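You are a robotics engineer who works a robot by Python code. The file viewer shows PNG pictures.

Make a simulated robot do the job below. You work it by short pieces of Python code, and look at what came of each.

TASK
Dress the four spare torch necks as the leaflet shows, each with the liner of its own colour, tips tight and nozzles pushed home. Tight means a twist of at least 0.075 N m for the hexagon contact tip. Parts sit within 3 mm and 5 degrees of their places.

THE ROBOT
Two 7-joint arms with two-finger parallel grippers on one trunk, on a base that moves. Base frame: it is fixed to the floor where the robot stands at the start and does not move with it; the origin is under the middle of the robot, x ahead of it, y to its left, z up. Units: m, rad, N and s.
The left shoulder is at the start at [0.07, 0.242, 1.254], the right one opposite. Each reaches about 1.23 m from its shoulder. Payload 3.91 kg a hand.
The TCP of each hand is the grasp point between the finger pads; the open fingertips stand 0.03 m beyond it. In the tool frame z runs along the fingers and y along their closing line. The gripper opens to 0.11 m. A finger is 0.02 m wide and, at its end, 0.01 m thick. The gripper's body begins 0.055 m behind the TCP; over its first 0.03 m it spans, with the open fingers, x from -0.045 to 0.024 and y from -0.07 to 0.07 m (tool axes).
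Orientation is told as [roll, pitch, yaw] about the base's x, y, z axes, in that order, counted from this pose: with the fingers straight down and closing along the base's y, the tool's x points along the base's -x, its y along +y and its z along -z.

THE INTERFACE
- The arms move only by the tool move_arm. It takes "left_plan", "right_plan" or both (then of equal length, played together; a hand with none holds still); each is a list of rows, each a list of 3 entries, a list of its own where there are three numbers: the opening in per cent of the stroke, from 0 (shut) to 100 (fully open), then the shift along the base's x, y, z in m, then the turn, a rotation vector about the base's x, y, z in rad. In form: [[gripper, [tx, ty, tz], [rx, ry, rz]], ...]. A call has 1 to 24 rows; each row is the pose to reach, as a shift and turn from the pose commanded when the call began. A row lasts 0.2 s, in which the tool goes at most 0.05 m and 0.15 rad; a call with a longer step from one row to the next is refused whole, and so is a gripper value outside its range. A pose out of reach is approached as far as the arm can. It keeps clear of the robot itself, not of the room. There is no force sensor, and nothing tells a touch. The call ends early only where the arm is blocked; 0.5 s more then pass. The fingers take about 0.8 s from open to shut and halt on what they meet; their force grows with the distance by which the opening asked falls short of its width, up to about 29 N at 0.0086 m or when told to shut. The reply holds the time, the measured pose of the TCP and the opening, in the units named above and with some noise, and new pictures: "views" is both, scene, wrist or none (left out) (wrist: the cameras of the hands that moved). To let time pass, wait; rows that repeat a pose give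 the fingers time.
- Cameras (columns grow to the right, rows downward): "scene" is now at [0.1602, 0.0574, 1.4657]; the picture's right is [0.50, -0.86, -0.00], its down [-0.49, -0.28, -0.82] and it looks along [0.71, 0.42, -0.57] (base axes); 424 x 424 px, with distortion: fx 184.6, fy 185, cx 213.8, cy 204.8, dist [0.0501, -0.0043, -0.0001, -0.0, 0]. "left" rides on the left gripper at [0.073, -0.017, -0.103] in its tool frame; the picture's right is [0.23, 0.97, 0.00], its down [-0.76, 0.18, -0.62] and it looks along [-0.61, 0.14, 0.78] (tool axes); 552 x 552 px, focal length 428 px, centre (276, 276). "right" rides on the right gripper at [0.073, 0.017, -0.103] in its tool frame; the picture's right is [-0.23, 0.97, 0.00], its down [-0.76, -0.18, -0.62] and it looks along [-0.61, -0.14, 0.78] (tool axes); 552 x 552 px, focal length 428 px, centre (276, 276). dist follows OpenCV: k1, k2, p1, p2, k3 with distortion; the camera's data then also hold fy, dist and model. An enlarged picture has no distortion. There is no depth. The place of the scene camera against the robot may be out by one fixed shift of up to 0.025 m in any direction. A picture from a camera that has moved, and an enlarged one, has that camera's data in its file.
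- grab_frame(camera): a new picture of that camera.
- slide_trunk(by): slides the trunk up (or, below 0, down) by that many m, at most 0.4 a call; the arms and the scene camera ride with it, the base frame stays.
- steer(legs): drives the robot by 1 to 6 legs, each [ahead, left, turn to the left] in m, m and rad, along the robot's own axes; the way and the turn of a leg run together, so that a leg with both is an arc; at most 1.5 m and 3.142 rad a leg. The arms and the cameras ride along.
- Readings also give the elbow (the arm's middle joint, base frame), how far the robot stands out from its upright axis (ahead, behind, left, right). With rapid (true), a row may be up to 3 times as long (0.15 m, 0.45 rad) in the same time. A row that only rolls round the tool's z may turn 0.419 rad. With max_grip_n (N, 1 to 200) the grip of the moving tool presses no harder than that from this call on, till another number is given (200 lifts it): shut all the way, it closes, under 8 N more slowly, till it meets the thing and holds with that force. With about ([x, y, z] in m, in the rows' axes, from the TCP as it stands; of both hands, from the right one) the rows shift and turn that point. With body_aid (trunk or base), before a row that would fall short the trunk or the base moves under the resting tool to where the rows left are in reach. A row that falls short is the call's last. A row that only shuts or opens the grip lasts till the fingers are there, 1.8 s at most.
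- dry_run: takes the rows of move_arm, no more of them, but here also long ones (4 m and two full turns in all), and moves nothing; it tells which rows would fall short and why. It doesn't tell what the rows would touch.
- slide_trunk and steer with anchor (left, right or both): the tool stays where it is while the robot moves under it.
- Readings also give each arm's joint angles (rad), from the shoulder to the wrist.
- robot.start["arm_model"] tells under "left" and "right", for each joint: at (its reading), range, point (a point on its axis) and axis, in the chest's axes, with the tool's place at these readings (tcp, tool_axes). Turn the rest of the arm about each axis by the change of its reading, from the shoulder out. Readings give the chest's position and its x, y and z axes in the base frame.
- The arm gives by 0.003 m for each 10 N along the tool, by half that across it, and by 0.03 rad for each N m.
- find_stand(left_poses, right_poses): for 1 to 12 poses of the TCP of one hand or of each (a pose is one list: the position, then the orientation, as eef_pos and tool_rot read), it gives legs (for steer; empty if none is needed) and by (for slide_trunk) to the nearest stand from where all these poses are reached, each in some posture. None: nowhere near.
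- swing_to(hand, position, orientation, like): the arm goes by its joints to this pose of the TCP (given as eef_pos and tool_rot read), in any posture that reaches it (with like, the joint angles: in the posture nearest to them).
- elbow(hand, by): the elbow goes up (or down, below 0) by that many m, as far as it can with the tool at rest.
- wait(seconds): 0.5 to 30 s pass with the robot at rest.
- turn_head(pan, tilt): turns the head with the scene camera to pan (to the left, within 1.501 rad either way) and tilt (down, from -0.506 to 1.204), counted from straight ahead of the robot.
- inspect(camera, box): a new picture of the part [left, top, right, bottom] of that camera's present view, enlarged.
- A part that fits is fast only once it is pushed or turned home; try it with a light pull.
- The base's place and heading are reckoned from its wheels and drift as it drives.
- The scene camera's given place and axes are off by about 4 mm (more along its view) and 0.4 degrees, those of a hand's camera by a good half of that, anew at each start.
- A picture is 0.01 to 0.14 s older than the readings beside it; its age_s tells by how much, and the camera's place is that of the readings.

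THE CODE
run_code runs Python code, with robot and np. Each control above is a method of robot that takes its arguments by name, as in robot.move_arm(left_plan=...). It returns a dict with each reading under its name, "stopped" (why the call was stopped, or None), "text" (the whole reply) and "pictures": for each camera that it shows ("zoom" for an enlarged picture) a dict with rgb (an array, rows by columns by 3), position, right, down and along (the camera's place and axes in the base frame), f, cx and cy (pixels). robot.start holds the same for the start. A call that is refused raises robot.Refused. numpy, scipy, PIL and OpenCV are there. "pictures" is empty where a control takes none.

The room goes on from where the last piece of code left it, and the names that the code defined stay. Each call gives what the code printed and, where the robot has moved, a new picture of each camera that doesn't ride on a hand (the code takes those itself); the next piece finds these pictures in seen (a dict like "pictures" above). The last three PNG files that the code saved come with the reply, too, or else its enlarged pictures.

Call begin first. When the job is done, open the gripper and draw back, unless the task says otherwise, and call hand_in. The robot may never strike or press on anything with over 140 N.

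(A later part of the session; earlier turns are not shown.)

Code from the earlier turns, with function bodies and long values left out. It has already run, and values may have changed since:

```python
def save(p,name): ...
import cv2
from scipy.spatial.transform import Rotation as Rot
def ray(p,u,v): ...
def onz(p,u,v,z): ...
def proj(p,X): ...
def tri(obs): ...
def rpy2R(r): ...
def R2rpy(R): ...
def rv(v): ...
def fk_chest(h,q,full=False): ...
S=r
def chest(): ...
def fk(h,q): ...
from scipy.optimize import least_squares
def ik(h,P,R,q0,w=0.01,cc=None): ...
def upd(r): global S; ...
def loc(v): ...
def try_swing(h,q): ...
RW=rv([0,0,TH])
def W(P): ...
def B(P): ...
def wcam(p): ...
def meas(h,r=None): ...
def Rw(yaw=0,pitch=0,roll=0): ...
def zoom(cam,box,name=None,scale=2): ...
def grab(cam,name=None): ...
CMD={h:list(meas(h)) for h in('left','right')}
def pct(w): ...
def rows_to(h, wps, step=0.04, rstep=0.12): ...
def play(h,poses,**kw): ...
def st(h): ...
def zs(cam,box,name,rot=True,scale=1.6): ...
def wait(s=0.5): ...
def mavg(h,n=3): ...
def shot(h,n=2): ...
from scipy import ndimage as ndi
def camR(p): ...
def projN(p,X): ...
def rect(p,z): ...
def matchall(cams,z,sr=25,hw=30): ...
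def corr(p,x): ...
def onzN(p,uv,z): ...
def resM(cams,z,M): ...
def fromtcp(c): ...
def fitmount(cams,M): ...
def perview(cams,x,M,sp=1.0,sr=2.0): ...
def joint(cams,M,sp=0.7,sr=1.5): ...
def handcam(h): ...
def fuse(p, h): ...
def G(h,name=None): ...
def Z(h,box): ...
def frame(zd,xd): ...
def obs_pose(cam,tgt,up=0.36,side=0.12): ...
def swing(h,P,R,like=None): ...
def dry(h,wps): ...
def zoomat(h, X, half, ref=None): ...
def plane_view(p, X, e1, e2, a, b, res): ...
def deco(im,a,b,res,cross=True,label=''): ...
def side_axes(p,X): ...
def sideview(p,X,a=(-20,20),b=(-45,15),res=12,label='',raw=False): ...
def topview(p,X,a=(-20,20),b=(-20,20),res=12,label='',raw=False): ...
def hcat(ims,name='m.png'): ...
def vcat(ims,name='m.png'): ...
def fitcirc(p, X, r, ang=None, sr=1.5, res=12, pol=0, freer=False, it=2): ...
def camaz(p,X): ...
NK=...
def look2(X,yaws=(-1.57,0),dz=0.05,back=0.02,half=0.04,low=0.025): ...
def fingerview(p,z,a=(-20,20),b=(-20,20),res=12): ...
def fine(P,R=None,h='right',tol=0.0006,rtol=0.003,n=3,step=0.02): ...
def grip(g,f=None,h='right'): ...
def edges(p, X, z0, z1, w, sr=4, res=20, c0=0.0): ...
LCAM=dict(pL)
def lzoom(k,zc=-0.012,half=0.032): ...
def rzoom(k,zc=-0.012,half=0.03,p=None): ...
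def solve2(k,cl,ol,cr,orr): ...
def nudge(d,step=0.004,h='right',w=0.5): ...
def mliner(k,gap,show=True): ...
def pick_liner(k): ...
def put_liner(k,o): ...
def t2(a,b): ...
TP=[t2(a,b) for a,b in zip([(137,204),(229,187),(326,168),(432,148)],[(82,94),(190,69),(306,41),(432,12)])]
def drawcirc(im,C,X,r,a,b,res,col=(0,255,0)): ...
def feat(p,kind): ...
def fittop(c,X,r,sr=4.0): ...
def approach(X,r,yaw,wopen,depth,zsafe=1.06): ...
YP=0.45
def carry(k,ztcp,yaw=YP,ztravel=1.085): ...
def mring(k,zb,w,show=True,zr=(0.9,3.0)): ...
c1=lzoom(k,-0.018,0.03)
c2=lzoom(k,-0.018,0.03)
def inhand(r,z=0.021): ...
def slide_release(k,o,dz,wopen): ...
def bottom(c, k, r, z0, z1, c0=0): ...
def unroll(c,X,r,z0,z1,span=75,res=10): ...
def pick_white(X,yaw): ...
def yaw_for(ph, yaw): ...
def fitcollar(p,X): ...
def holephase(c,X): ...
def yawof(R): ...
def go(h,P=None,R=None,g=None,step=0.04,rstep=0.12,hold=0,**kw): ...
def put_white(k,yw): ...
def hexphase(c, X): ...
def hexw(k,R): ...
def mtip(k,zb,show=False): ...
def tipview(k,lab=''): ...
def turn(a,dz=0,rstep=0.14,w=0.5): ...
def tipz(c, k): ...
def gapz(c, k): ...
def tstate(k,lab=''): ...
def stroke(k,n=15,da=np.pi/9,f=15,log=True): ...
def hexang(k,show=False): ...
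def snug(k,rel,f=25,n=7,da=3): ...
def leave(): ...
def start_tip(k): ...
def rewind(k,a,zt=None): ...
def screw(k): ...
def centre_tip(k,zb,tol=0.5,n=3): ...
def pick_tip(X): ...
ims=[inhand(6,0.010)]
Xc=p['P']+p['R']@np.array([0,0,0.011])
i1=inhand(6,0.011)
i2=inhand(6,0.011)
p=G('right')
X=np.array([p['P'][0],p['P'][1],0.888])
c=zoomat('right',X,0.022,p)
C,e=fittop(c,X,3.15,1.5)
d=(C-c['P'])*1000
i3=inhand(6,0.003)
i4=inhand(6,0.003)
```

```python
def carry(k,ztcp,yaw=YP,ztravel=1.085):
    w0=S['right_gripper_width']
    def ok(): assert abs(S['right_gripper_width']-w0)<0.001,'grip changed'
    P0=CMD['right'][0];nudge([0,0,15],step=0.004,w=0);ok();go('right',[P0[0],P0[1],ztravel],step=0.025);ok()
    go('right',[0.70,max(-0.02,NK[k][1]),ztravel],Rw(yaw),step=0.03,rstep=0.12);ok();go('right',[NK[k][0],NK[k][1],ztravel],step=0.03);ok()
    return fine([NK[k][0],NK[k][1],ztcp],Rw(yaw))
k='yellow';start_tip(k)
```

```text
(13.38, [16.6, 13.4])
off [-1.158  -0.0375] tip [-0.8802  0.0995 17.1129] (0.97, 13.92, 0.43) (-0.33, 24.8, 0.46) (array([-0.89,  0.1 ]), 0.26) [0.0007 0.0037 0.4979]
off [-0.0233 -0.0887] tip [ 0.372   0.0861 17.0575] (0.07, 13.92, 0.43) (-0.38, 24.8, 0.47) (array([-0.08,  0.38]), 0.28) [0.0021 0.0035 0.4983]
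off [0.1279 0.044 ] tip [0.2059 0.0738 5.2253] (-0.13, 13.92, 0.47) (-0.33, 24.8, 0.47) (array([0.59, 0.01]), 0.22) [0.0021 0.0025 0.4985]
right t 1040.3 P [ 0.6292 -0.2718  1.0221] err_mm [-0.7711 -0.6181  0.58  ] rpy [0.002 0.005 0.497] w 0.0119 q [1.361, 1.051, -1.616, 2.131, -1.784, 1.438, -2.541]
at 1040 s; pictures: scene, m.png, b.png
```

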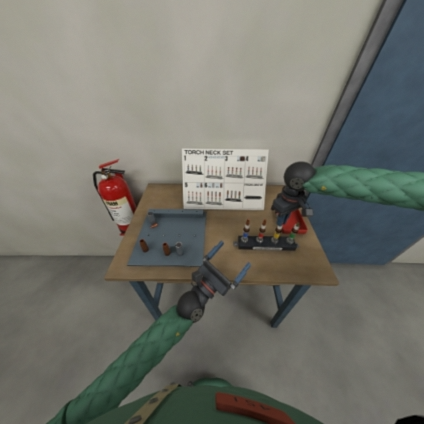

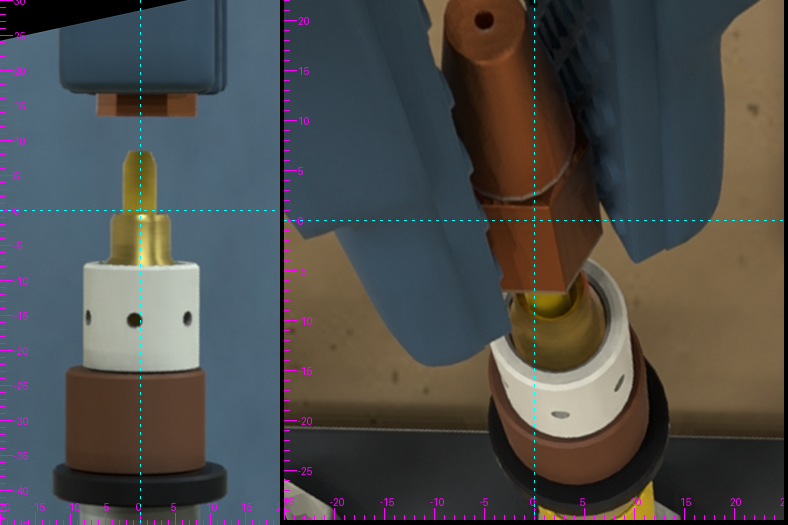

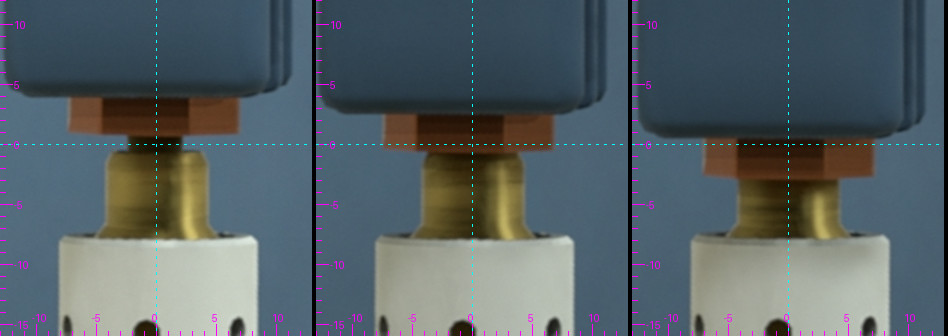

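```python
nudge([0,0,-0.5]);screw(k)
```

```text
width 0.0119
[11.9, 11.9, 11.9, 11.9, 11.9, 12.0, 11.9, 11.9, 11.9, 11.9, 11.9, 11.9, 12.0, 11.9, 11.9]
yaw -4.738 tipz -7.93 rim -8.03 gap 0.10 cmdz -4.8 err [-1.4 -1.   0.5] rot [ 5.  2. -2.] w 0.0119 j7 2.663
width 0.0259
regrip at [ 0.48  0.5  -2.05] 1.9464922354516134
width 0.0123
[12.2, 12.2, 12.2, 12.2, 12.2, 12.2, 12.2, 12.2, 12.2, 12.2, 12.2, 12.2, 12.2, 12.2, 12.2]
yaw -4.736 tipz -5.38 rim -7.93 gap 2.55 cmdz -3.7 err [-0.1  0.1 -2. ] rot [ 1.  6. -0.] w 0.0122 j7 2.66
width 0.0259
regrip at [ 0.25  0.68 -0.54] -0.4627900527686126
width 0.012
[11.9, 11.9, 11.9, 11.9, 11.9, 11.9, 11.9, 11.9, 11.9, 11.9, 11.9, 11.9, 11.9, 11.9, 11.9]
yaw -4.738 tipz -7.78 rim -7.93 gap 0.15 cmdz -5.0 err [-0.7  1.4 -3.7] rot [-1.  0. -2.] w 0.0119 j7 2.665
width 0.026
regrip at [-0.01  0.03 -3.75] 1.8461942209140452
width 0.012
resists [11.9, 11.9, 11.9, 11.9, 11.9, 11.9, 11.9, 11.9, 11.9, 12.6]
yaw -2.988 tipz -7.82 rim -7.93 gap 0.10 cmdz -3.7 err [-0.5  1.  -3.6] rot [1. 4. 3.] w 0.0126 j7 0.927
width 0.0265
hex 16.6 deg, against the hand 7.8 [-0.23  0.03] res 0.03
width 0.0117
[(3, 11.8, 2, 0.845), (6, 12.0, 5, 0.892), (9, 12.4, 1, 0.949), (12, 12.8, 5, 0.997)]
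width 0.0256
hex 16.5 deg, against the hand 12.2 [-0.2  -0.06] res 0.06
turned 1100
at 1144 s; pictures: scene, a.png, b.png
```

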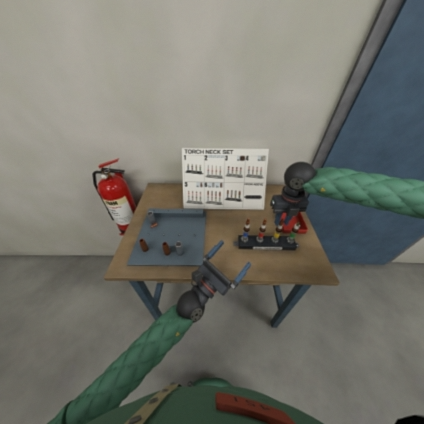

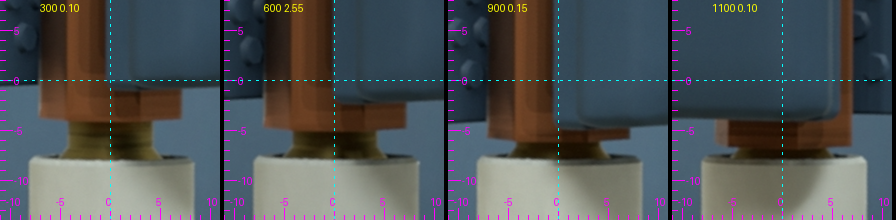

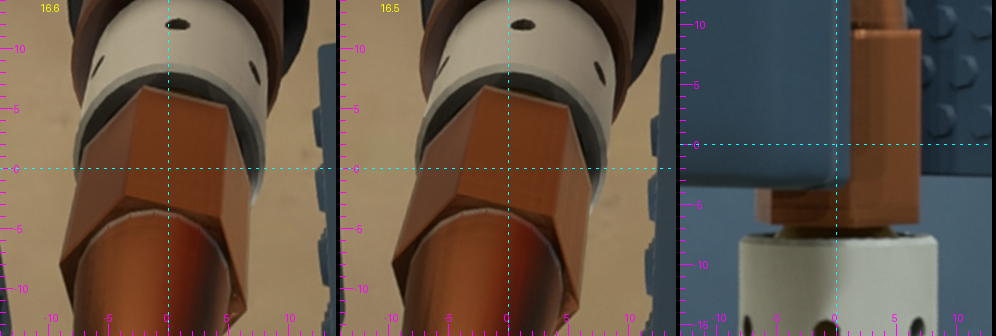

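```python
leave();go('right',[0.68,0.0,1.09],Rw(0),pct(0.046),rstep=0.14)
psi=np.radians(37.2);nn=np.array([np.cos(psi),np.sin(psi),0]);XC=np.array([0.7247,0.2709,0.864])
go('right',[*(XC-nn*0.003)[:2],1.06],Rw(psi));p=fine([*(XC-nn*0.003)[:2],0.96],Rw(psi),n=2)
def planeH(c,X,a=(-45,45),b=(-25,45),res=7): return deco(plane_view(c,X,-c['R'][:,1],-c['R'][:,0],a,b,res),a,b,res)
c=zoomat('right',XC,0.045,p);i1=planeH(c,XC)
p=fine([*(XC-nn*0.003)[:2],0.915],Rw(psi),n=2,step=0.008);c=zoomat('right',XC,0.045,p);print(p['P'])
hcat([i1,planeH(c,XC)])
```

```text
[0.7228 0.2696 0.915 ]
at 1160 s; pictures: scene, m.png
```

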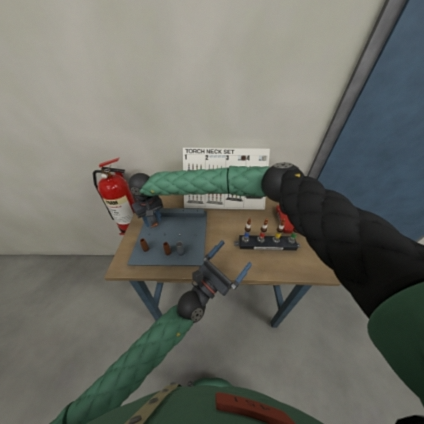

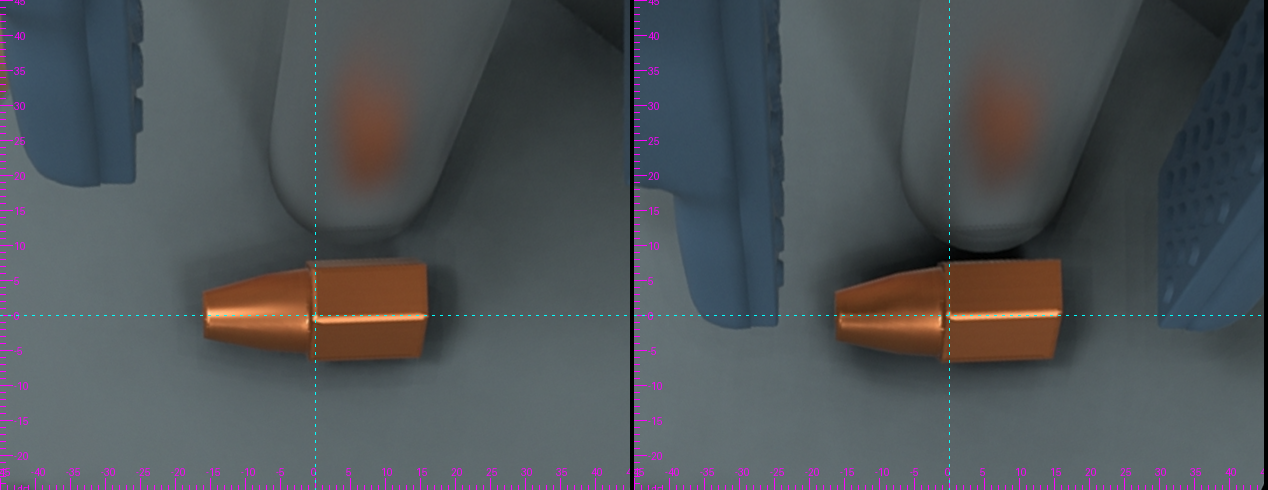

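```python
turn(np.radians(1.3));nudge([0,0,-24.3],step=0.004);p=G('right');print(p['P']);grip(0,10)
w0=S['right_gripper_width'];assert 0.027<w0<0.033
nudge([0,0,6],step=0.002);c=zoomat('right',XC,0.04);i1=planeH(c,XC+[0,0,0.006])
nudge([-nn[0]*8,-nn[1]*8,10],step=0.003,w=0);nudge([0,-70,5],step=0.008);print(S['right_gripper_width'])
c=G('right');Xh=c['P']-[0,0,0.0265];c=zoomat('right',Xh,0.04,c);hcat([i1,planeH(c,Xh)])
```

```text
[0.7217 0.2688 0.8906]
width 0.0309
0.0309
at 1172 s; pictures: scene, m.png
```

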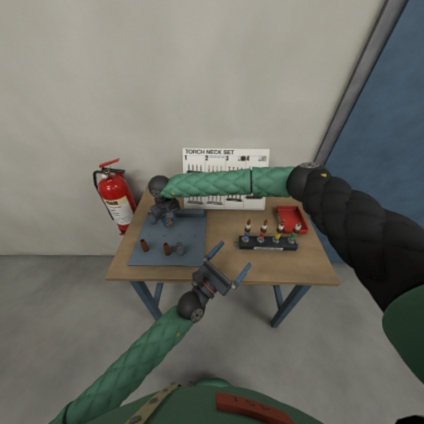

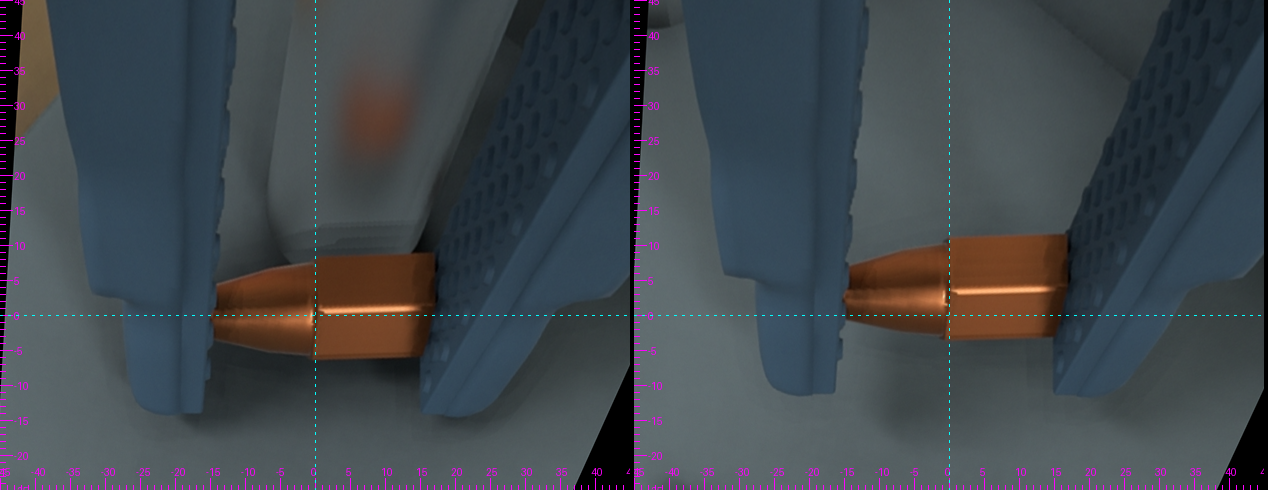

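```python
go('right',[0.705,0.18,0.915],Rw(-1.2),step=0.01,rstep=0.1);go('right',None,Rw(-np.pi+0.0001),rstep=0.1)
p=fine([0.710,0.18,0.898],Rw(-np.pi+0.0001),n=2,step=0.005);print(p['P'],S['right_gripper_width'])
nudge([0,0,(0.8905-p['P'][2])*1000],step=0.002);grip(pct(0.046));nudge([0,0,45],step=0.01)
XC=np.array([0.707,0.18,0.864]);c1=zoomat('right',XC,0.03)
go('right',[0.707,0.18,0.95],Rw(-1.57),pct(0.03),rstep=0.14);wait();c2=zoomat('right',XC,0.03)
hcat([topview(c,XC,a=(-22,22),b=(-14,14),res=14) for c in(c1,c2)])
al=np.radians(55);RT=frame([0,np.sin(al),-np.cos(al)],[0,np.cos(al),np.sin(al)])
print(RT,Rw(-1.57))
RU=Rw(0,-(np.pi/2-al))
dry('right',[([0.707,0.16,0.95],RT),([0.707,0.16,0.885],RT),([0.707,0.14,0.96],RT),([0.707,0.14,0.96],Rw(-1.57)),([0.72,0.12,0.96],RU),([0.72,0.12,0.90],RU)])
```

```text
STOPPED: stopped in row 1 (right hand): the arm was blocked; the commanded pose is now the measured one
!! off [0.7133 0.1816 0.9105] [0.71  0.18  0.898] stopped in row 1 (right hand): the arm was blocked; the commanded pose is now the measured one
time: 1183.6
left_eef_pos: [1.0437, 0.2787, 0.9671]
left_tool_rot: [3.138, 1.257, 1.046]
left_gripper_width: 0.1101
left_joint angles: [-0.15, 0.387, -0.744, 2.164, -2.445, -0.122, -0.539]
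left_elbow: [0.6856, -0.2971, 0.8398]
right_eef_pos: [0.7477, 0.4304, 0.9105]
right_tool_rot: [0.0, 0.007, -1.318]
right_gripper_width: 0.0309
right_joint angles: [1.033, 0.164, -1.356, 1.545, -2.119, 1.651, 1.3]
right_elbow: [1.2494, 0.3792, 1.0811]
right joints allow a turn about the tool's z of: [1.92, -4.363]
trunk travel left (down, up): [-0.796, 0.144]
robot x, y, heading: [1.1034, -0.2136, 1.828]
stands out: [0.811, 0.27, 0.517, 0.374]
chest position: [1.0965, -0.2038, 1.3502]
chest axes: [[-0.253, 0.9675, -0.0068], [-0.9675, -0.253, -0.0012], [-0.0029, 0.0063, 1.0]]
head pan, tilt: [0.0, 0.75]
stopped in row 1 (right hand): the arm was blocked; the commanded pose is now the measured one
Traceback (most recent call last):
  File "code92", line 3, in <module>
    p=fine([0.710,0.18,0.898],Rw(-np.pi+0.0001),n=2,step=0.005);print(p['P'],S['right_gripper_width'])
  File "code37", line 7, in fine
    CMD[h][0]=P-e*0.7;CMD[h][1]=rv(-w*0.7)@Rt;go(h,P,Rt);wait()
                                              ~~^^^^^^^^
  File "code65", line 10, in go
    return play(h,ps,**kw)
  File "code16", line 25, in play
    print('!! off',Pm,CMD[h][0],r['stopped']);print(r['text']);CMD[h]=[Pm,Rm];raise RuntimeError('move fell short')
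                                                                              ^^^^^^^^^^^^^^^^^^^^^^^^^^^^^^^^^^^^^
RuntimeError: move fell short
at 1184 s; pictures: scene
```

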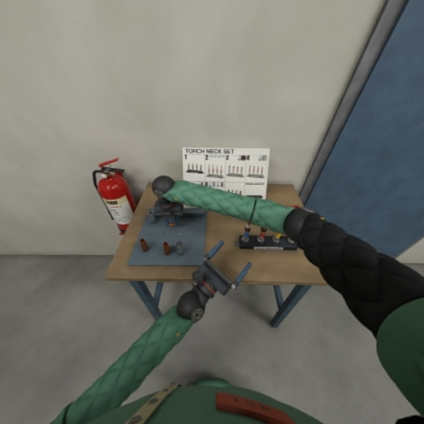

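```python
print([W(x) for x in fk('right',S['right_joint angles'])[2][2:6]],W(S['right_elbow']))
pl_=G('left','l.png')
nudge([0,0,25],step=0.008)
r=upd(robot.elbow(hand='right',by=0.2));print(W(S['right_elbow']));st('right')
pl2=G('left');hcat([pl_['rgb'],pl2['rgb']],'l.png')
hcat([sideview(lzoom(kk,-0.012,0.04),NK[kk],a=(-17,17),b=(-50,30),res=8,label=kk) for kk in NK])
```

```text
[array([ 0.2067, -0.2662,  1.2696]), array([ 0.5372, -0.292 ,  1.0831]), array([ 0.6112, -0.1456,  1.0787]), array([0.7018, 0.1801, 1.109 ])] [ 0.5371 -0.2909  1.0811]
[ 0.6071 -0.2881  1.2852]
right t 1187.8 P [0.7147 0.1806 0.9322] err_mm [ 1.4935 -1.0097 -3.3   ] rpy [-0.002   0.006   3.1392] w 0.0309 q [1.468, 0.155, -1.861, 1.566, -1.688, 1.262, 1.45]
at 1188 s; pictures: scene, l.png, m.png
```

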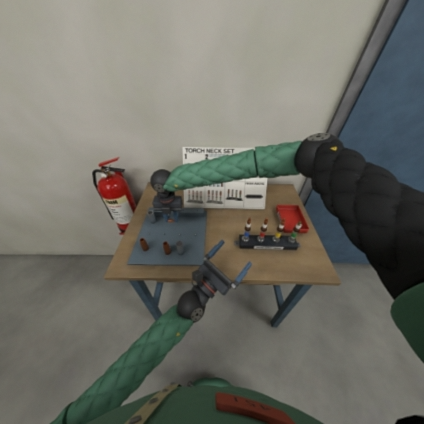

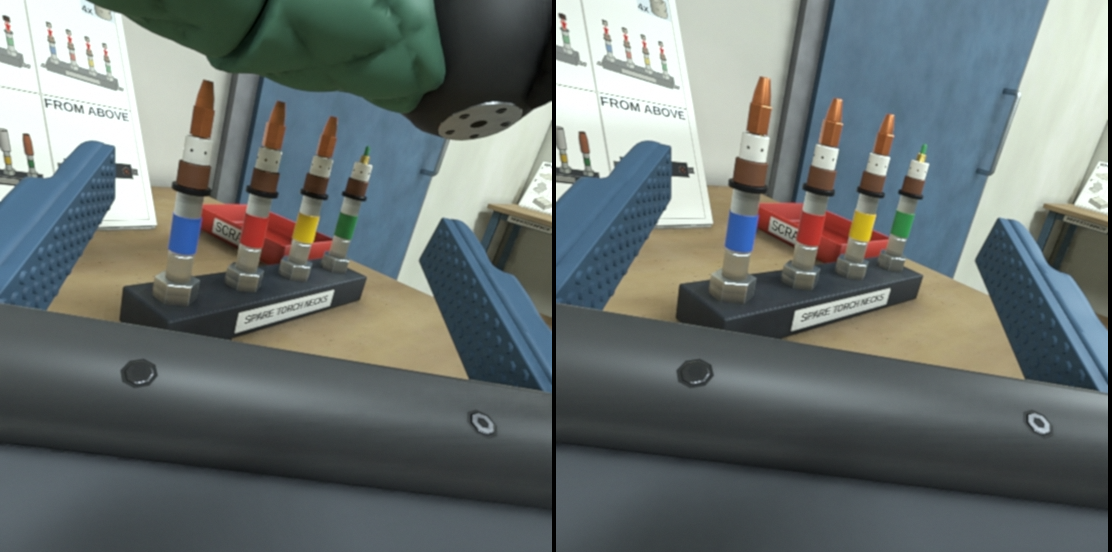

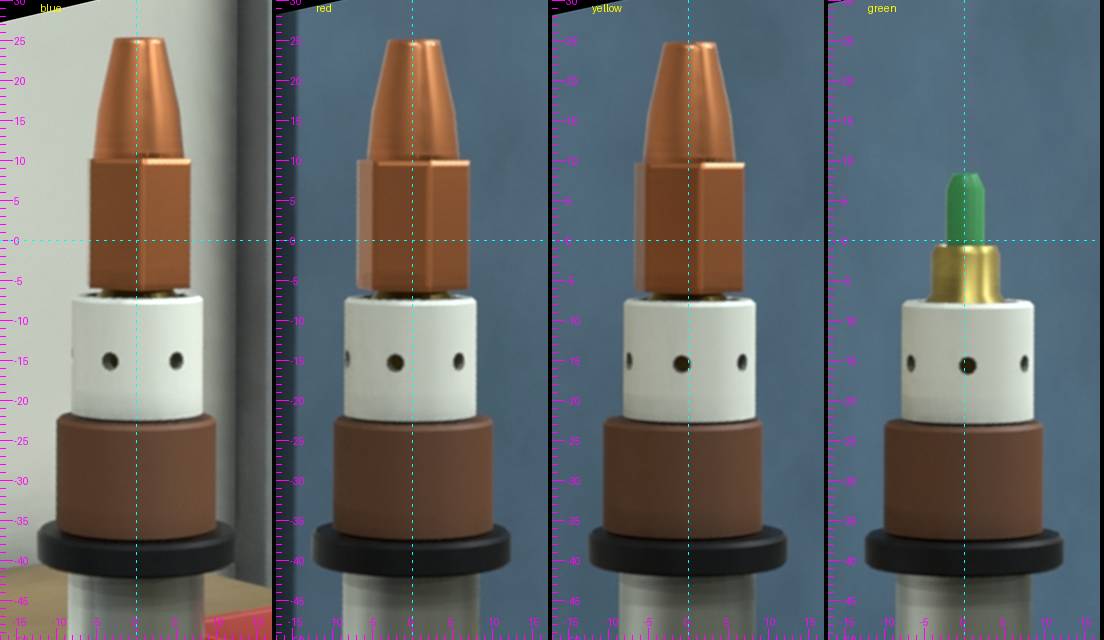

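```python
def clearance():
    pts=np.array([W(x) for x in fk('right',S['right_joint angles'])[2]]);best=9
    for a,b in((pts[2],pts[3]),(pts[3],pts[4]),(pts[4],pts[5])):
        for t in np.linspace(0,1,15):
            q=a+(b-a)*t
            for X in NK.values(): best=min(best,np.linalg.norm(q-[X[0],X[1],np.clip(q[2],0.86,1.02)]))
    return best
def elbow_up(z=1.27):
    e=W(S['right_elbow'])[2]
    if e<z-0.03: upd(robot.elbow(hand='right',by=float(z-e)));wait()
    print('elbow',W(S['right_elbow']),'clear %.3f'%clearance())
elbow_up()
go('right',[0.71,0.18,0.93],Rw(-1.57),rstep=0.1);elbow_up();go('right',None,Rw(0),rstep=0.1);elbow_up()
p=fine([0.710,0.18,0.90],Rw(0),n=2,step=0.005);print(p['P'],S['right_gripper_width']);elbow_up()
nudge([0,0,(0.8905-p['P'][2])*1000],step=0.002);grip(pct(0.046));nudge([0,0,45],step=0.01)
XC=np.array([0.712,0.18,0.864]);c1=zoomat('right',XC,0.03)
go('right',[0.712,0.18,0.95],Rw(-1.57),pct(0.03),rstep=0.14);elbow_up();wait();c2=zoomat('right',XC,0.03)
hcat([topview(c,XC,a=(-22,22),b=(-14,14),res=14) for c in(c1,c2)])
```

```text
elbow [ 0.6071 -0.2881  1.2852] clear 0.207
elbow [ 0.6085 -0.2824  1.2991] clear 0.213
elbow [ 0.6103 -0.2827  1.3113] clear 0.222
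[0.711  0.1797 0.8984] 0.0309
elbow [ 0.6084 -0.2725  1.2942] clear 0.203
width 0.0457
elbow [ 0.6096 -0.2864  1.3119] clear 0.232
at 1207 s; pictures: scene, m.png
```

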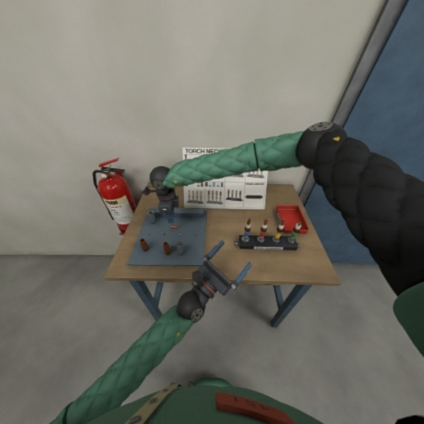

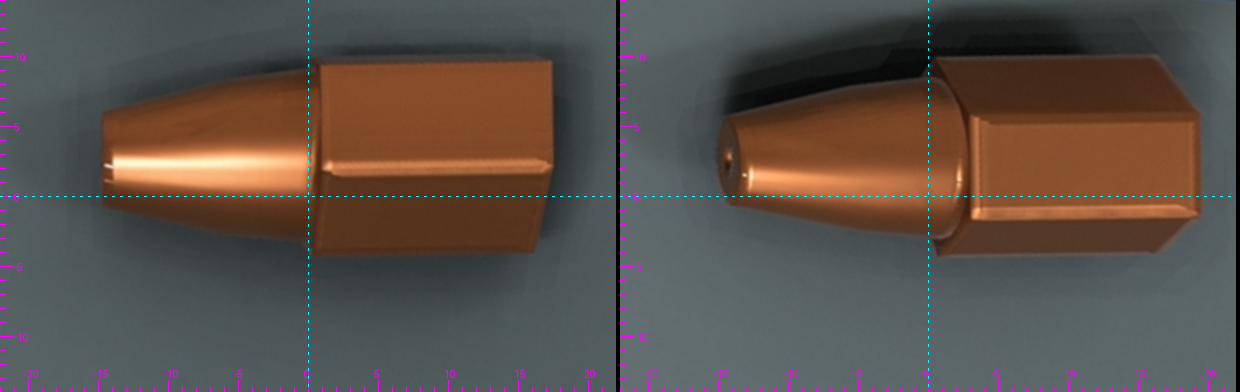

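```python
be=np.radians(60);RH=frame([np.cos(be),np.sin(be),0],[0,0,1]);RV=Rw(be-np.pi)
k='green';PH=NK[k]-RH[:,2]*0.0254+[0,0,0.0125]
dry('right',[([0.715,0.176,1.1],Rw(-1.57)),([0.68,-0.2,1.12],RV),([0.60,-0.42,1.12],RV),([0.60,-0.42,1.10],RH),(PH+[0,0,0.04],RH),(PH,RH)])
q,e=ik('right',B(PH),RW@RH,np.array([1.2,1.2,-1.5,2.0,-1.7,0.5,0]));print(q,e,[W(x) for x in fk('right',q)[2][3:6]])
p=fine([0.715,0.1762,0.905],Rw(-np.pi/2),rtol=0.002,n=3,step=0.008);elbow_up()
XC=np.array([0.715,0.1762,0.864]);c=zoomat('right',XC,0.03);print(c['P'],R2rpy(c['R']))
hcat([topview(c,XC,a=(-22,22),b=(-20,20),res=12)])
```

```text
every row is in reach
[ 1.1235  1.3872 -1.8117  1.9733 -2.5251 -0.6566  0.4661] 0.0003190996307205238 [array([ 0.1871, -0.7646,  1.2864]), array([ 0.3051, -0.7079,  1.1876]), array([ 0.5203, -0.5217,  1.0025])]
elbow [ 0.6071 -0.2794  1.283 ] clear 0.198
[0.715  0.1763 0.9049] [ 0.0031  0.0021 -1.5697]
at 1211 s; pictures: scene, m.png
```

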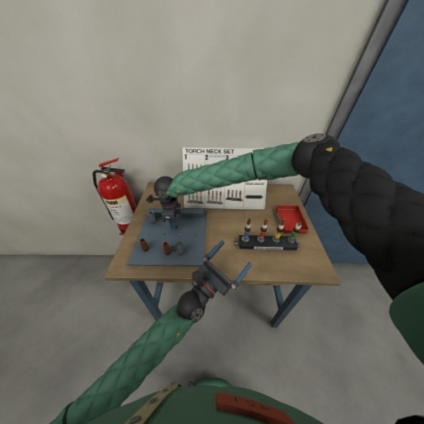

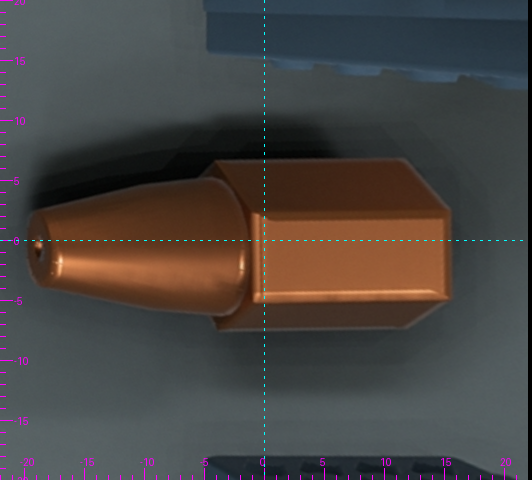

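```python
nudge([-0.3,-0.3,-15.7],step=0.003);print(G('right')['P']);i1=inhand(7,0.0255);grip(0,15);i2=inhand(7,0.0255)
nudge([0,0,15],step=0.003);i3=inhand(7,0.0255);print(S['right_gripper_width']);hcat([i1,i2,i3])
```

```text
[0.7146 0.175  0.8901]
width 0.0132
0.0132
at 1217 s; pictures: scene, m.png
```

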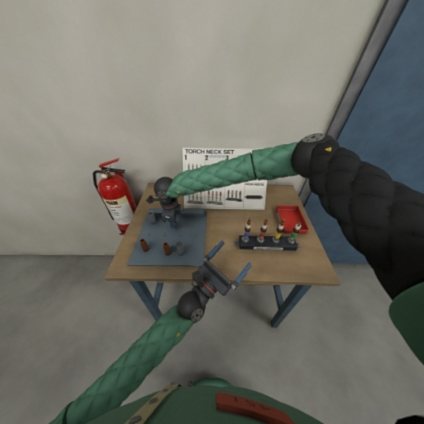

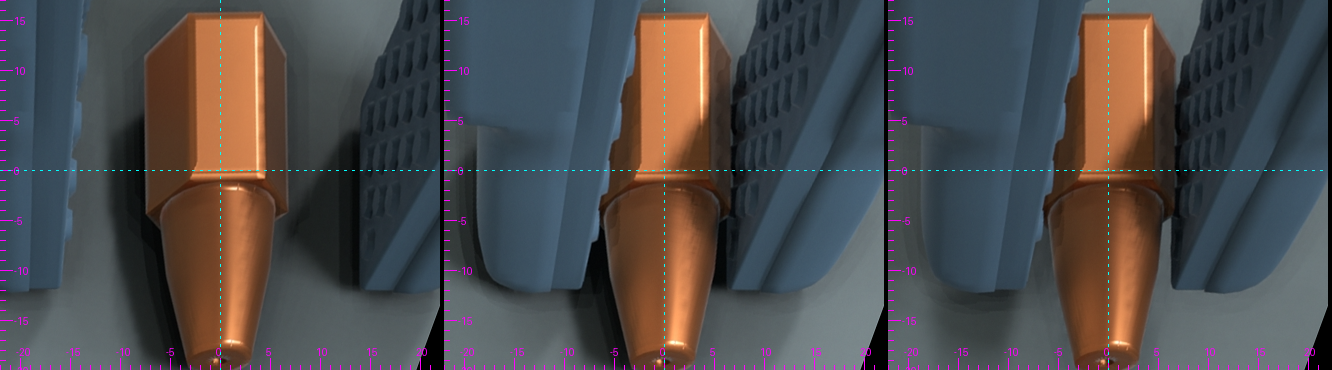

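```python
def chk(): print('w',S['right_gripper_width'],'elbow',W(S['right_elbow']),'clear %.3f'%clearance(),S['right_joint angles']);assert S['right_gripper_width']>0.011
wait(3);chk()
go('right',[0.715,0.175,0.95],step=0.015);go('right',[0.73,0.0,0.97],step=0.02);chk()
go('right',[0.73,-0.05,1.09],step=0.02);go('right',[0.69,-0.33,1.10],RV,step=0.025);chk()
Rmid=rv(Rot.from_matrix(RH@RV.T).as_rotvec()/2)@RV
go('right',[0.66,-0.34,1.10],Rmid,rstep=0.07);chk()
go('right',[0.635,-0.35,1.09],RH,rstep=0.07);chk()
```

```text
w 0.0132 elbow [ 0.6093 -0.2831  1.2869] clear 0.199 [1.471, 0.138, -1.93, 1.539, -1.672, 1.194, -0.131]
w 0.0132 elbow [ 0.5725 -0.4467  1.3428] clear 0.201 [1.581, 0.454, -1.937, 1.772, -1.644, 1.213, -0.239]
w 0.0132 elbow [ 0.3629 -0.6949  1.3998] clear 0.283 [1.78, 1.066, -1.939, 2.018, -1.569, 1.36, -0.115]
w 0.0132 elbow [ 0.2084 -0.7656  1.3432] clear 0.258 [1.573, 1.384, -1.808, 2.135, -1.363, 0.632, -0.482]
code65:6: UserWarning: Gimbal lock detected. Setting third angle to zero since it is not possible to uniquely determine all angles.
  if h=='right' and R is not None and abs(yawof(R)-yawof(CMD[h][1]))>2.5:
w 0.0133 elbow [ 0.1538 -0.7727  1.2911] clear 0.220 [0.86, 1.449, -1.354, 2.072, 0.454, 0.525, -2.419]
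at 1236 s; pictures: scene
```

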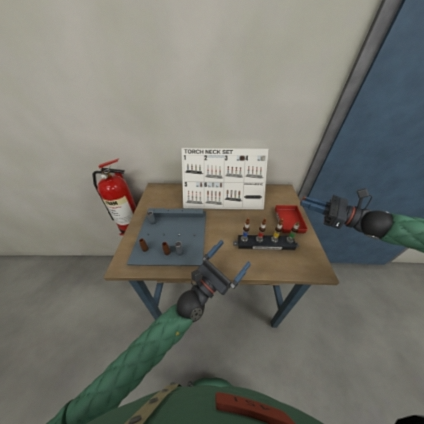

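```python
def go(h,P=None,R=None,g=None,step=0.04,rstep=0.12,hold=0,**kw):
    wps=[(P,R,g)]
    if h=='right' and R is not None and R[2,2]<-0.95 and CMD[h][1][2,2]<-0.95 and abs(yawof(R)-yawof(CMD[h][1]))>2.5:
        P1=CMD[h][0] if P is None else (CMD[h][0]+np.array(P))/2
        wps=[(P1,Rw((yawof(R)+yawof(CMD[h][1]))/2),g)]+wps
    ps=rows_to(h,wps,step,rstep);ps+=[ps[-1]]*hold
    return play(h,ps,**kw)
import warnings;warnings.filterwarnings('ignore')
p=fine(PH+[0,0,0.045],RH,step=0.015);chk()
p=fine(PH+[0,0,0.017],RH,step=0.008,n=2);chk();print(p['P']-PH,Rot.from_matrix(p['R']@RH.T).as_rotvec())
cl=lzoom(k,0.005,0.05);cr=zoomat('right',NK[k]+[0,0,0.015],0.045)
hcat([sideview(c,NK[k],a=(-22,22),b=(-25,55),res=10) for c in(cl,cr)]+[cr['rgb']])
```

```text
w 0.0133 elbow [ 0.1562 -0.7694  1.2873] clear 0.225 [0.899, 1.447, -1.485, 2.049, 0.501, 0.586, -2.538]
w 0.0133 elbow [ 0.1614 -0.7696  1.2788] clear 0.223 [0.857, 1.422, -1.484, 2.021, 0.525, 0.595, -2.583]
[0.0005 0.0002 0.018 ] [-0.0013  0.0039 -0.0022]
at 1242 s; pictures: scene, m.png
```

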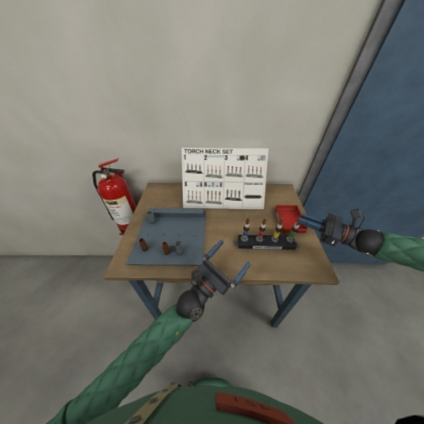

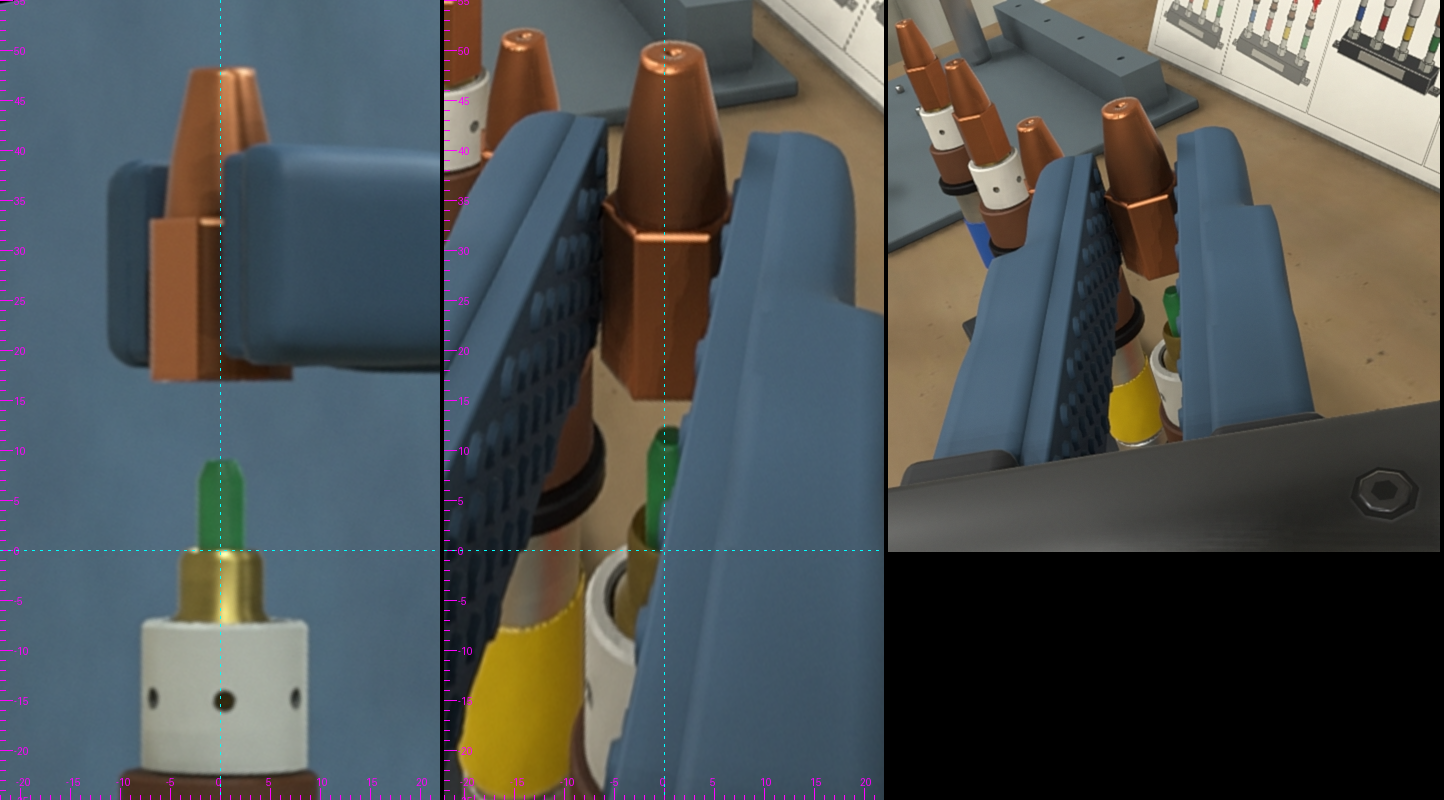

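```python
nudge([0,0,-6],step=0.002);cr=zoomat('right',NK[k]+[0,0,0.015],0.035);ims=[sideview(cr,NK[k],a=(-13,13),b=(-15,46),res=7)]
nudge([0,0,-10],step=0.002);ims.append(tipview(k));cl=lzoom(k);e=edges(cl,NK[k],1.3,2.2,14.0);e0=edges(cl,NK[k],-5,-2,8.5);print(e,e0)
cr=zoomat('right',NK[k]+[0,0,0.015],0.035);ims.append(sideview(cr,NK[k],a=(-13,13),b=(-15,46),res=7))
hcat(ims)
```

```text
(0.47, 14.3, 0.24) (0.1, 8.25, 0.49)
at 1245 s; pictures: scene, m.png
```

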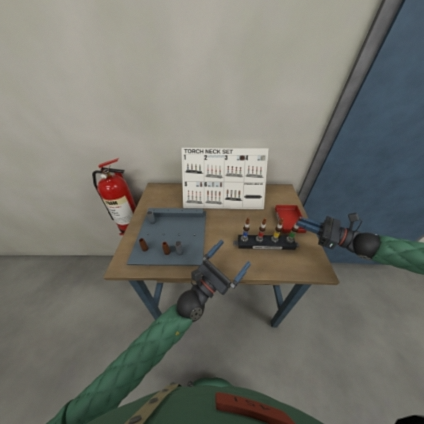

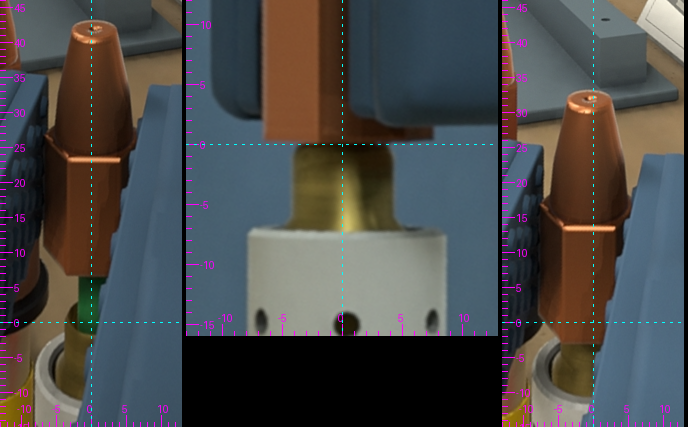

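```python
e1=side_axes(LCAM,NK[k])[0];nudge([-e1[0]*0.3,-e1[1]*0.3,-1.7],step=0.001);ims=[tipview(k)]
nudge([0,0,-1.5],step=0.001);ims.append(tipview(k));chk();hcat(ims)
```

```text
w 0.0132 elbow [ 0.1634 -0.7668  1.2698] clear 0.223 [0.831, 1.403, -1.484, 1.998, 0.534, 0.611, -2.615]
at 1248 s; pictures: scene, m.png
```

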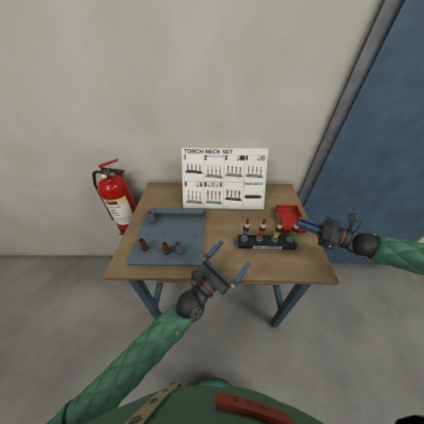

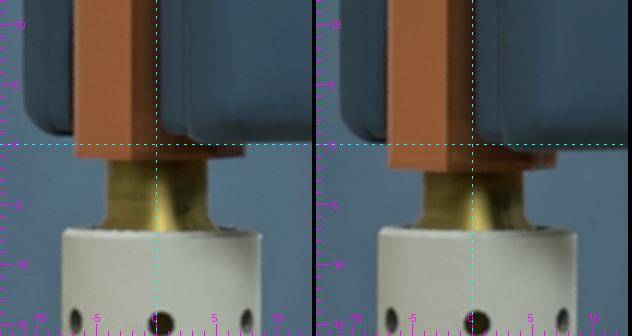

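```python
grip(pct(0.028));ims=[tipview(k)]
go('right',CMD['right'][0]-RH[:,2]*0.025,step=0.006);go('right',CMD['right'][0]+[0,0,0.09],step=0.02);ims.append(tipview(k))
go('right',[0.635,-0.35,1.10],Rmid,rstep=0.07);go('right',[0.64,-0.34,1.10],RV,rstep=0.07);print(S['right_joint angles'])
go('right',[*NK[k][:2],1.09],Rw(0.3),rstep=0.14);elbow_up();st('right')
p=fine(NK[k]+[0,0,0.066],Rw(0.3),n=2)
c=rzoom(k,0.0,0.03);print(c['reg'])
ims.append(topview(c,NK[k]-[0,0,0.0023],a=(-14,14),b=(-14,22),res=10));hcat(ims)
```

```text
width 0.0285
[1.471, 1.171, -1.567, 2.129, -1.662, 1.518, -0.084]
elbow [ 0.316  -0.7223  1.3346] clear 0.266
right t 1261.7 P [ 0.6281 -0.3358  1.0913] err_mm [ 0.0648 -0.627   1.3   ] rpy [0.01  0.002 0.295] w 0.0285 q [1.518, 1.175, -1.649, 2.149, -1.656, 1.471, -2.459]
(array([0.13, 1.14]), 0.3)
at 1264 s; pictures: scene, m.png
```

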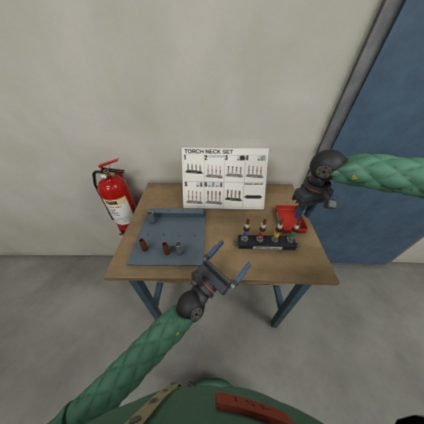

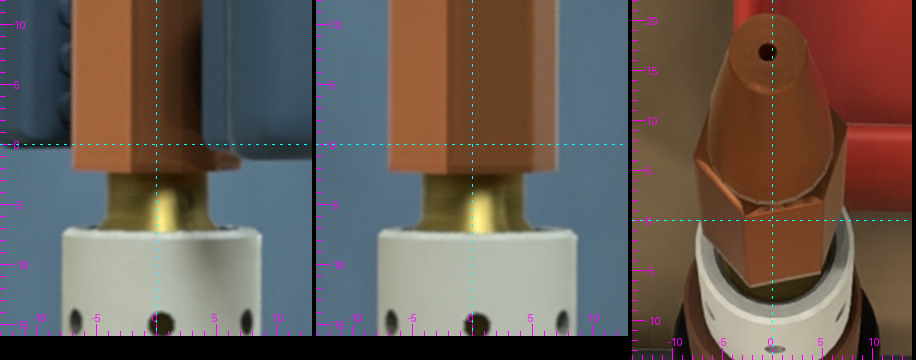

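```python
import inspect as _i
def hexang(k,z=-0.0062):
    c=rzoom(k,-0.015,0.028);X=NK[k];q=feat(c,'red');C=np.array([X[0],X[1],0.990+z]);a0=camaz(c,C);an=a0+np.radians(np.linspace(-75,75,101));s=np.arange(5,8,0.04)
    pts=C+np.stack([np.cos(an)[:,None]*s,np.sin(an)[:,None]*s,0*an[:,None]*s],-1)/1000
    uv=(projN(q,pts)-0.5).astype(np.float32);v=cv2.remap(ndi.gaussian_filter(q['rgb'][...,0],1.2),uv[...,0],uv[...,1],cv2.INTER_LINEAR)
    r=s[np.gradient(v,axis=1).argmin(1)];xy=np.c_[np.cos(an)*r,np.sin(an)*r];best=None
    for p0 in (-20,0,20):
        def f(x):
            n=np.radians(x[2]+60*np.arange(6));return ((xy-x[:2])@np.array([np.cos(n),np.sin(n)])).max(1)-6.1
        sol=least_squares(f,[0,0,p0],loss='cauchy',f_scale=0.1)
        if best is None or sol.cost<best.cost: best=sol
    ph=(best.x[2]-90+30)%60-30;rel=(ph-np.degrees(yawof(c['R']))+30)%60-30
    print('hex %.1f deg, against the hand %.1f'%(ph,rel),best.x[:2].round(2),'res %.2f'%np.median(abs(best.fun)))
    return ph,rel,topview(c,C,a=(-14,14),b=(-14,14),res=12,label='%.1f'%ph)
hexang(k,-0.0023)
p=fine(NK[k]+[0,0,0.05],Rw(0.71),n=3,step=0.01)
for i in range(3):
    c=rzoom(k,-0.02,0.03);off=(c['P']+c['R'][:,2]*0.03-NK[k])*1000;print(off,R2rpy(c['R']))
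    if i and np.linalg.norm(off[:2])<0.5: break
    nudge([-off[0]*0.7,-off[1]*0.7,1.8-off[2] if i==0 else 0],step=0.004)
ph,rel,i1=hexang(k,-0.0023);st('right');hcat([i1,tipview(k)])
```

```text
hex -20.2 deg, against the hand 22.9 [0.07 0.68] res 0.48
[-0.2605 -0.1485 20.2183] [-0.002   0.0034  0.7091]
[ 0.5853 -0.9062  1.6591] [-0.0018  0.0042  0.7079]
[-0.0985  0.1602  1.3519] [-0.0018  0.0043  0.7085]
hex -18.8 deg, against the hand 0.6 [ 0.25 -0.02] res 0.05
right t 1270.7 P [ 0.6276 -0.3354  1.0217] err_mm [-0.2127 -0.9235  0.1183] rpy [-0.002  0.005  0.707] w 0.0285 q [1.424, 1.157, -1.681, 2.124, -1.758, 1.398, -2.861]
at 1271 s; pictures: scene, m.png
```

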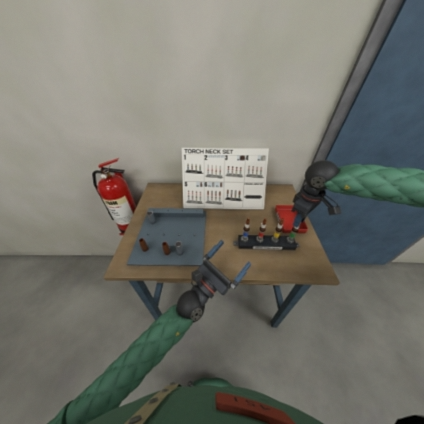

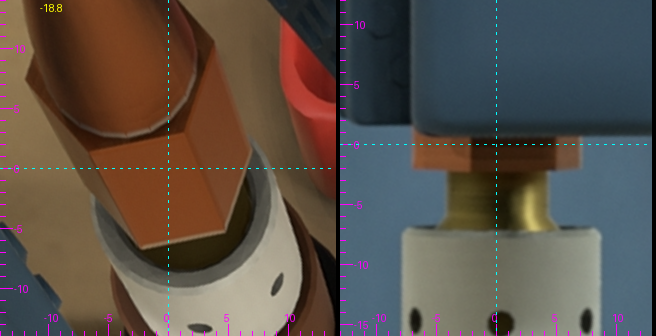

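```python
grip(0,15);nudge([0,0,-1.3],step=0.001);screw(k);print(W(S['right_elbow']))
```

```text
width 0.0121
width 0.0121
[12.1, 12.1, 12.1, 12.1, 12.1, 12.1, 12.1, 12.1, 12.1, 12.1, 12.1, 12.1, 12.1, 12.1, 12.1]
yaw -4.533 tipz -3.67 rim -7.22 gap 3.55 cmdz -5.6 err [-0.6 -1.6  1.4] rot [-6.  4. -7.] w 0.0121 j7 2.361
width 0.0257
regrip at [-0.14  0.65 -2.2 ] 2.0
width 0.0121
[12.1, 12.1, 12.1, 12.1, 12.1, 12.1, 12.1, 12.1, 12.1, 12.1, 12.1, 12.1, 12.1, 12.1, 12.1]
yaw -4.529 tipz -4.88 rim -7.22 gap 2.35 cmdz -4.4 err [-1.1 -0.9 -1.1] rot [-5. -4. -3.] w 0.0121 j7 2.36
width 0.026
regrip at [ 0.02  0.09 -0.93] -0.07463343679281387
width 0.0122
[12.2, 12.1, 12.1, 12.1, 12.1, 12.1, 12.1, 12.1, 12.1, 12.1, 12.1, 12.1, 12.1, 12.1, 12.1]
yaw -4.530 tipz -7.03 rim -7.22 gap 0.20 cmdz -5.2 err [-1.4 -0.4 -0.7] rot [-4. -4. -4.] w 0.0121 j7 2.361
width 0.026
regrip at [ 0.23  0.26 -2.86] 0.9619890403283053
width 0.0123
resists [12.2, 12.2, 12.2, 12.2, 12.2, 12.2, 12.2, 12.2, 12.2, 13.5]
yaw -2.778 tipz -7.07 rim -7.18 gap 0.10 cmdz -4.8 err [-0.5 -0.9 -1.6] rot [ 2. -2.  3.] w 0.0135 j7 0.614
width 0.0267
hex -20.2 deg, against the hand 18.9 [-0.34  0.  ] res 0.04
width 0.0119
[(3, 12.0, 5, 0.335), (6, 12.2, 2, 0.389), (9, 12.6, 7, 0.435), (12, 12.6, 5, 0.49), (15, 12.9, 3, 0.541)]
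width 0.0261
hex -20.5 deg, against the hand 15.1 [-0.42 -0.  ] res 0.06
turned 1100
[ 0.3144 -0.722   1.2874]
at 1381 s; pictures: scene, a.png, b.png
```

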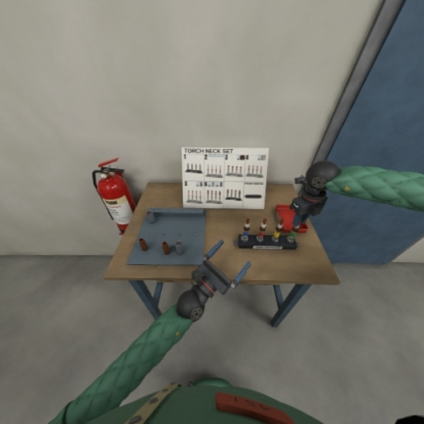

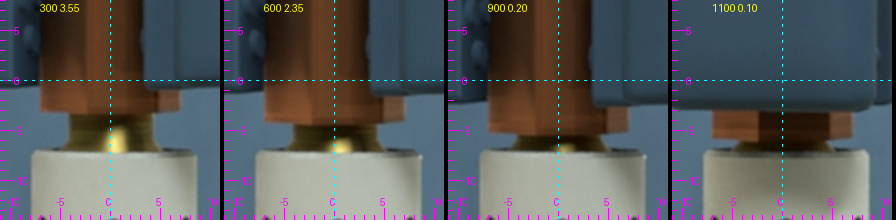

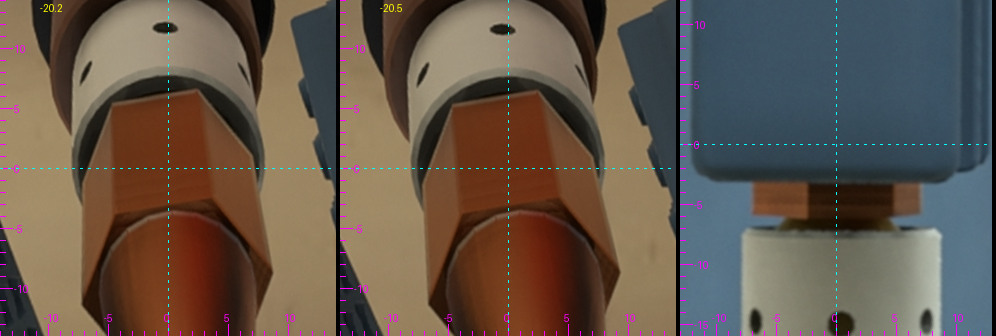

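```python
leave();ims=[]
for k,ph0 in(('yellow',16.5),('red',27.8),('blue',24.2)):
    go('right',[*NK[k][:2],1.075],Rw(-2.9),pct(0.028),rstep=0.14);elbow_up();p=fine(NK[k]+[0,0,0.06],Rw(-2.9),n=2)
    for i in range(3):
        c=rzoom(k,-0.02,0.03);off=(c['P']+c['R'][:,2]*0.03-NK[k])*1000
        assert np.linalg.norm(off[:2])<3
        if i and np.linalg.norm(off[:2])<0.5: break
        nudge([-off[0]*0.7,-off[1]*0.7,-2-off[2] if i==0 else 0],step=0.006)
    print(k,'before',ph0);ph,rel,i1=hexang(k);ims.append(i1)
    if k=='blue': ph2,rel2,i2=snug(k,rel);ims.append(i2)
    leave()
hcat(ims)
```

```text
elbow [ 0.3614 -0.6994  1.2981] clear 0.249
yellow before 16.5
hex 16.4 deg, against the hand 2.6 [-0.3   0.02] res 0.04
elbow [ 0.4114 -0.6595  1.2878] clear 0.252
red before 27.8
hex 28.2 deg, against the hand 14.3 [-0.33 -0.04] res 0.06
elbow [ 0.4593 -0.6164  1.281 ] clear 0.252
blue before 24.2
hex 24.6 deg, against the hand 10.7 [-0.19  0.04] res 0.07
width 0.0118
[(3, 11.9, 4, 0.918), (6, 12.3, 3, 0.972), (9, 12.5, 11, 1.018), (12, 12.8, 5, 1.072)]
width 0.0257
hex 24.1 deg, against the hand 11.8 [-0.32  0.59] res 0.06
at 1414 s; pictures: scene, m.png
```

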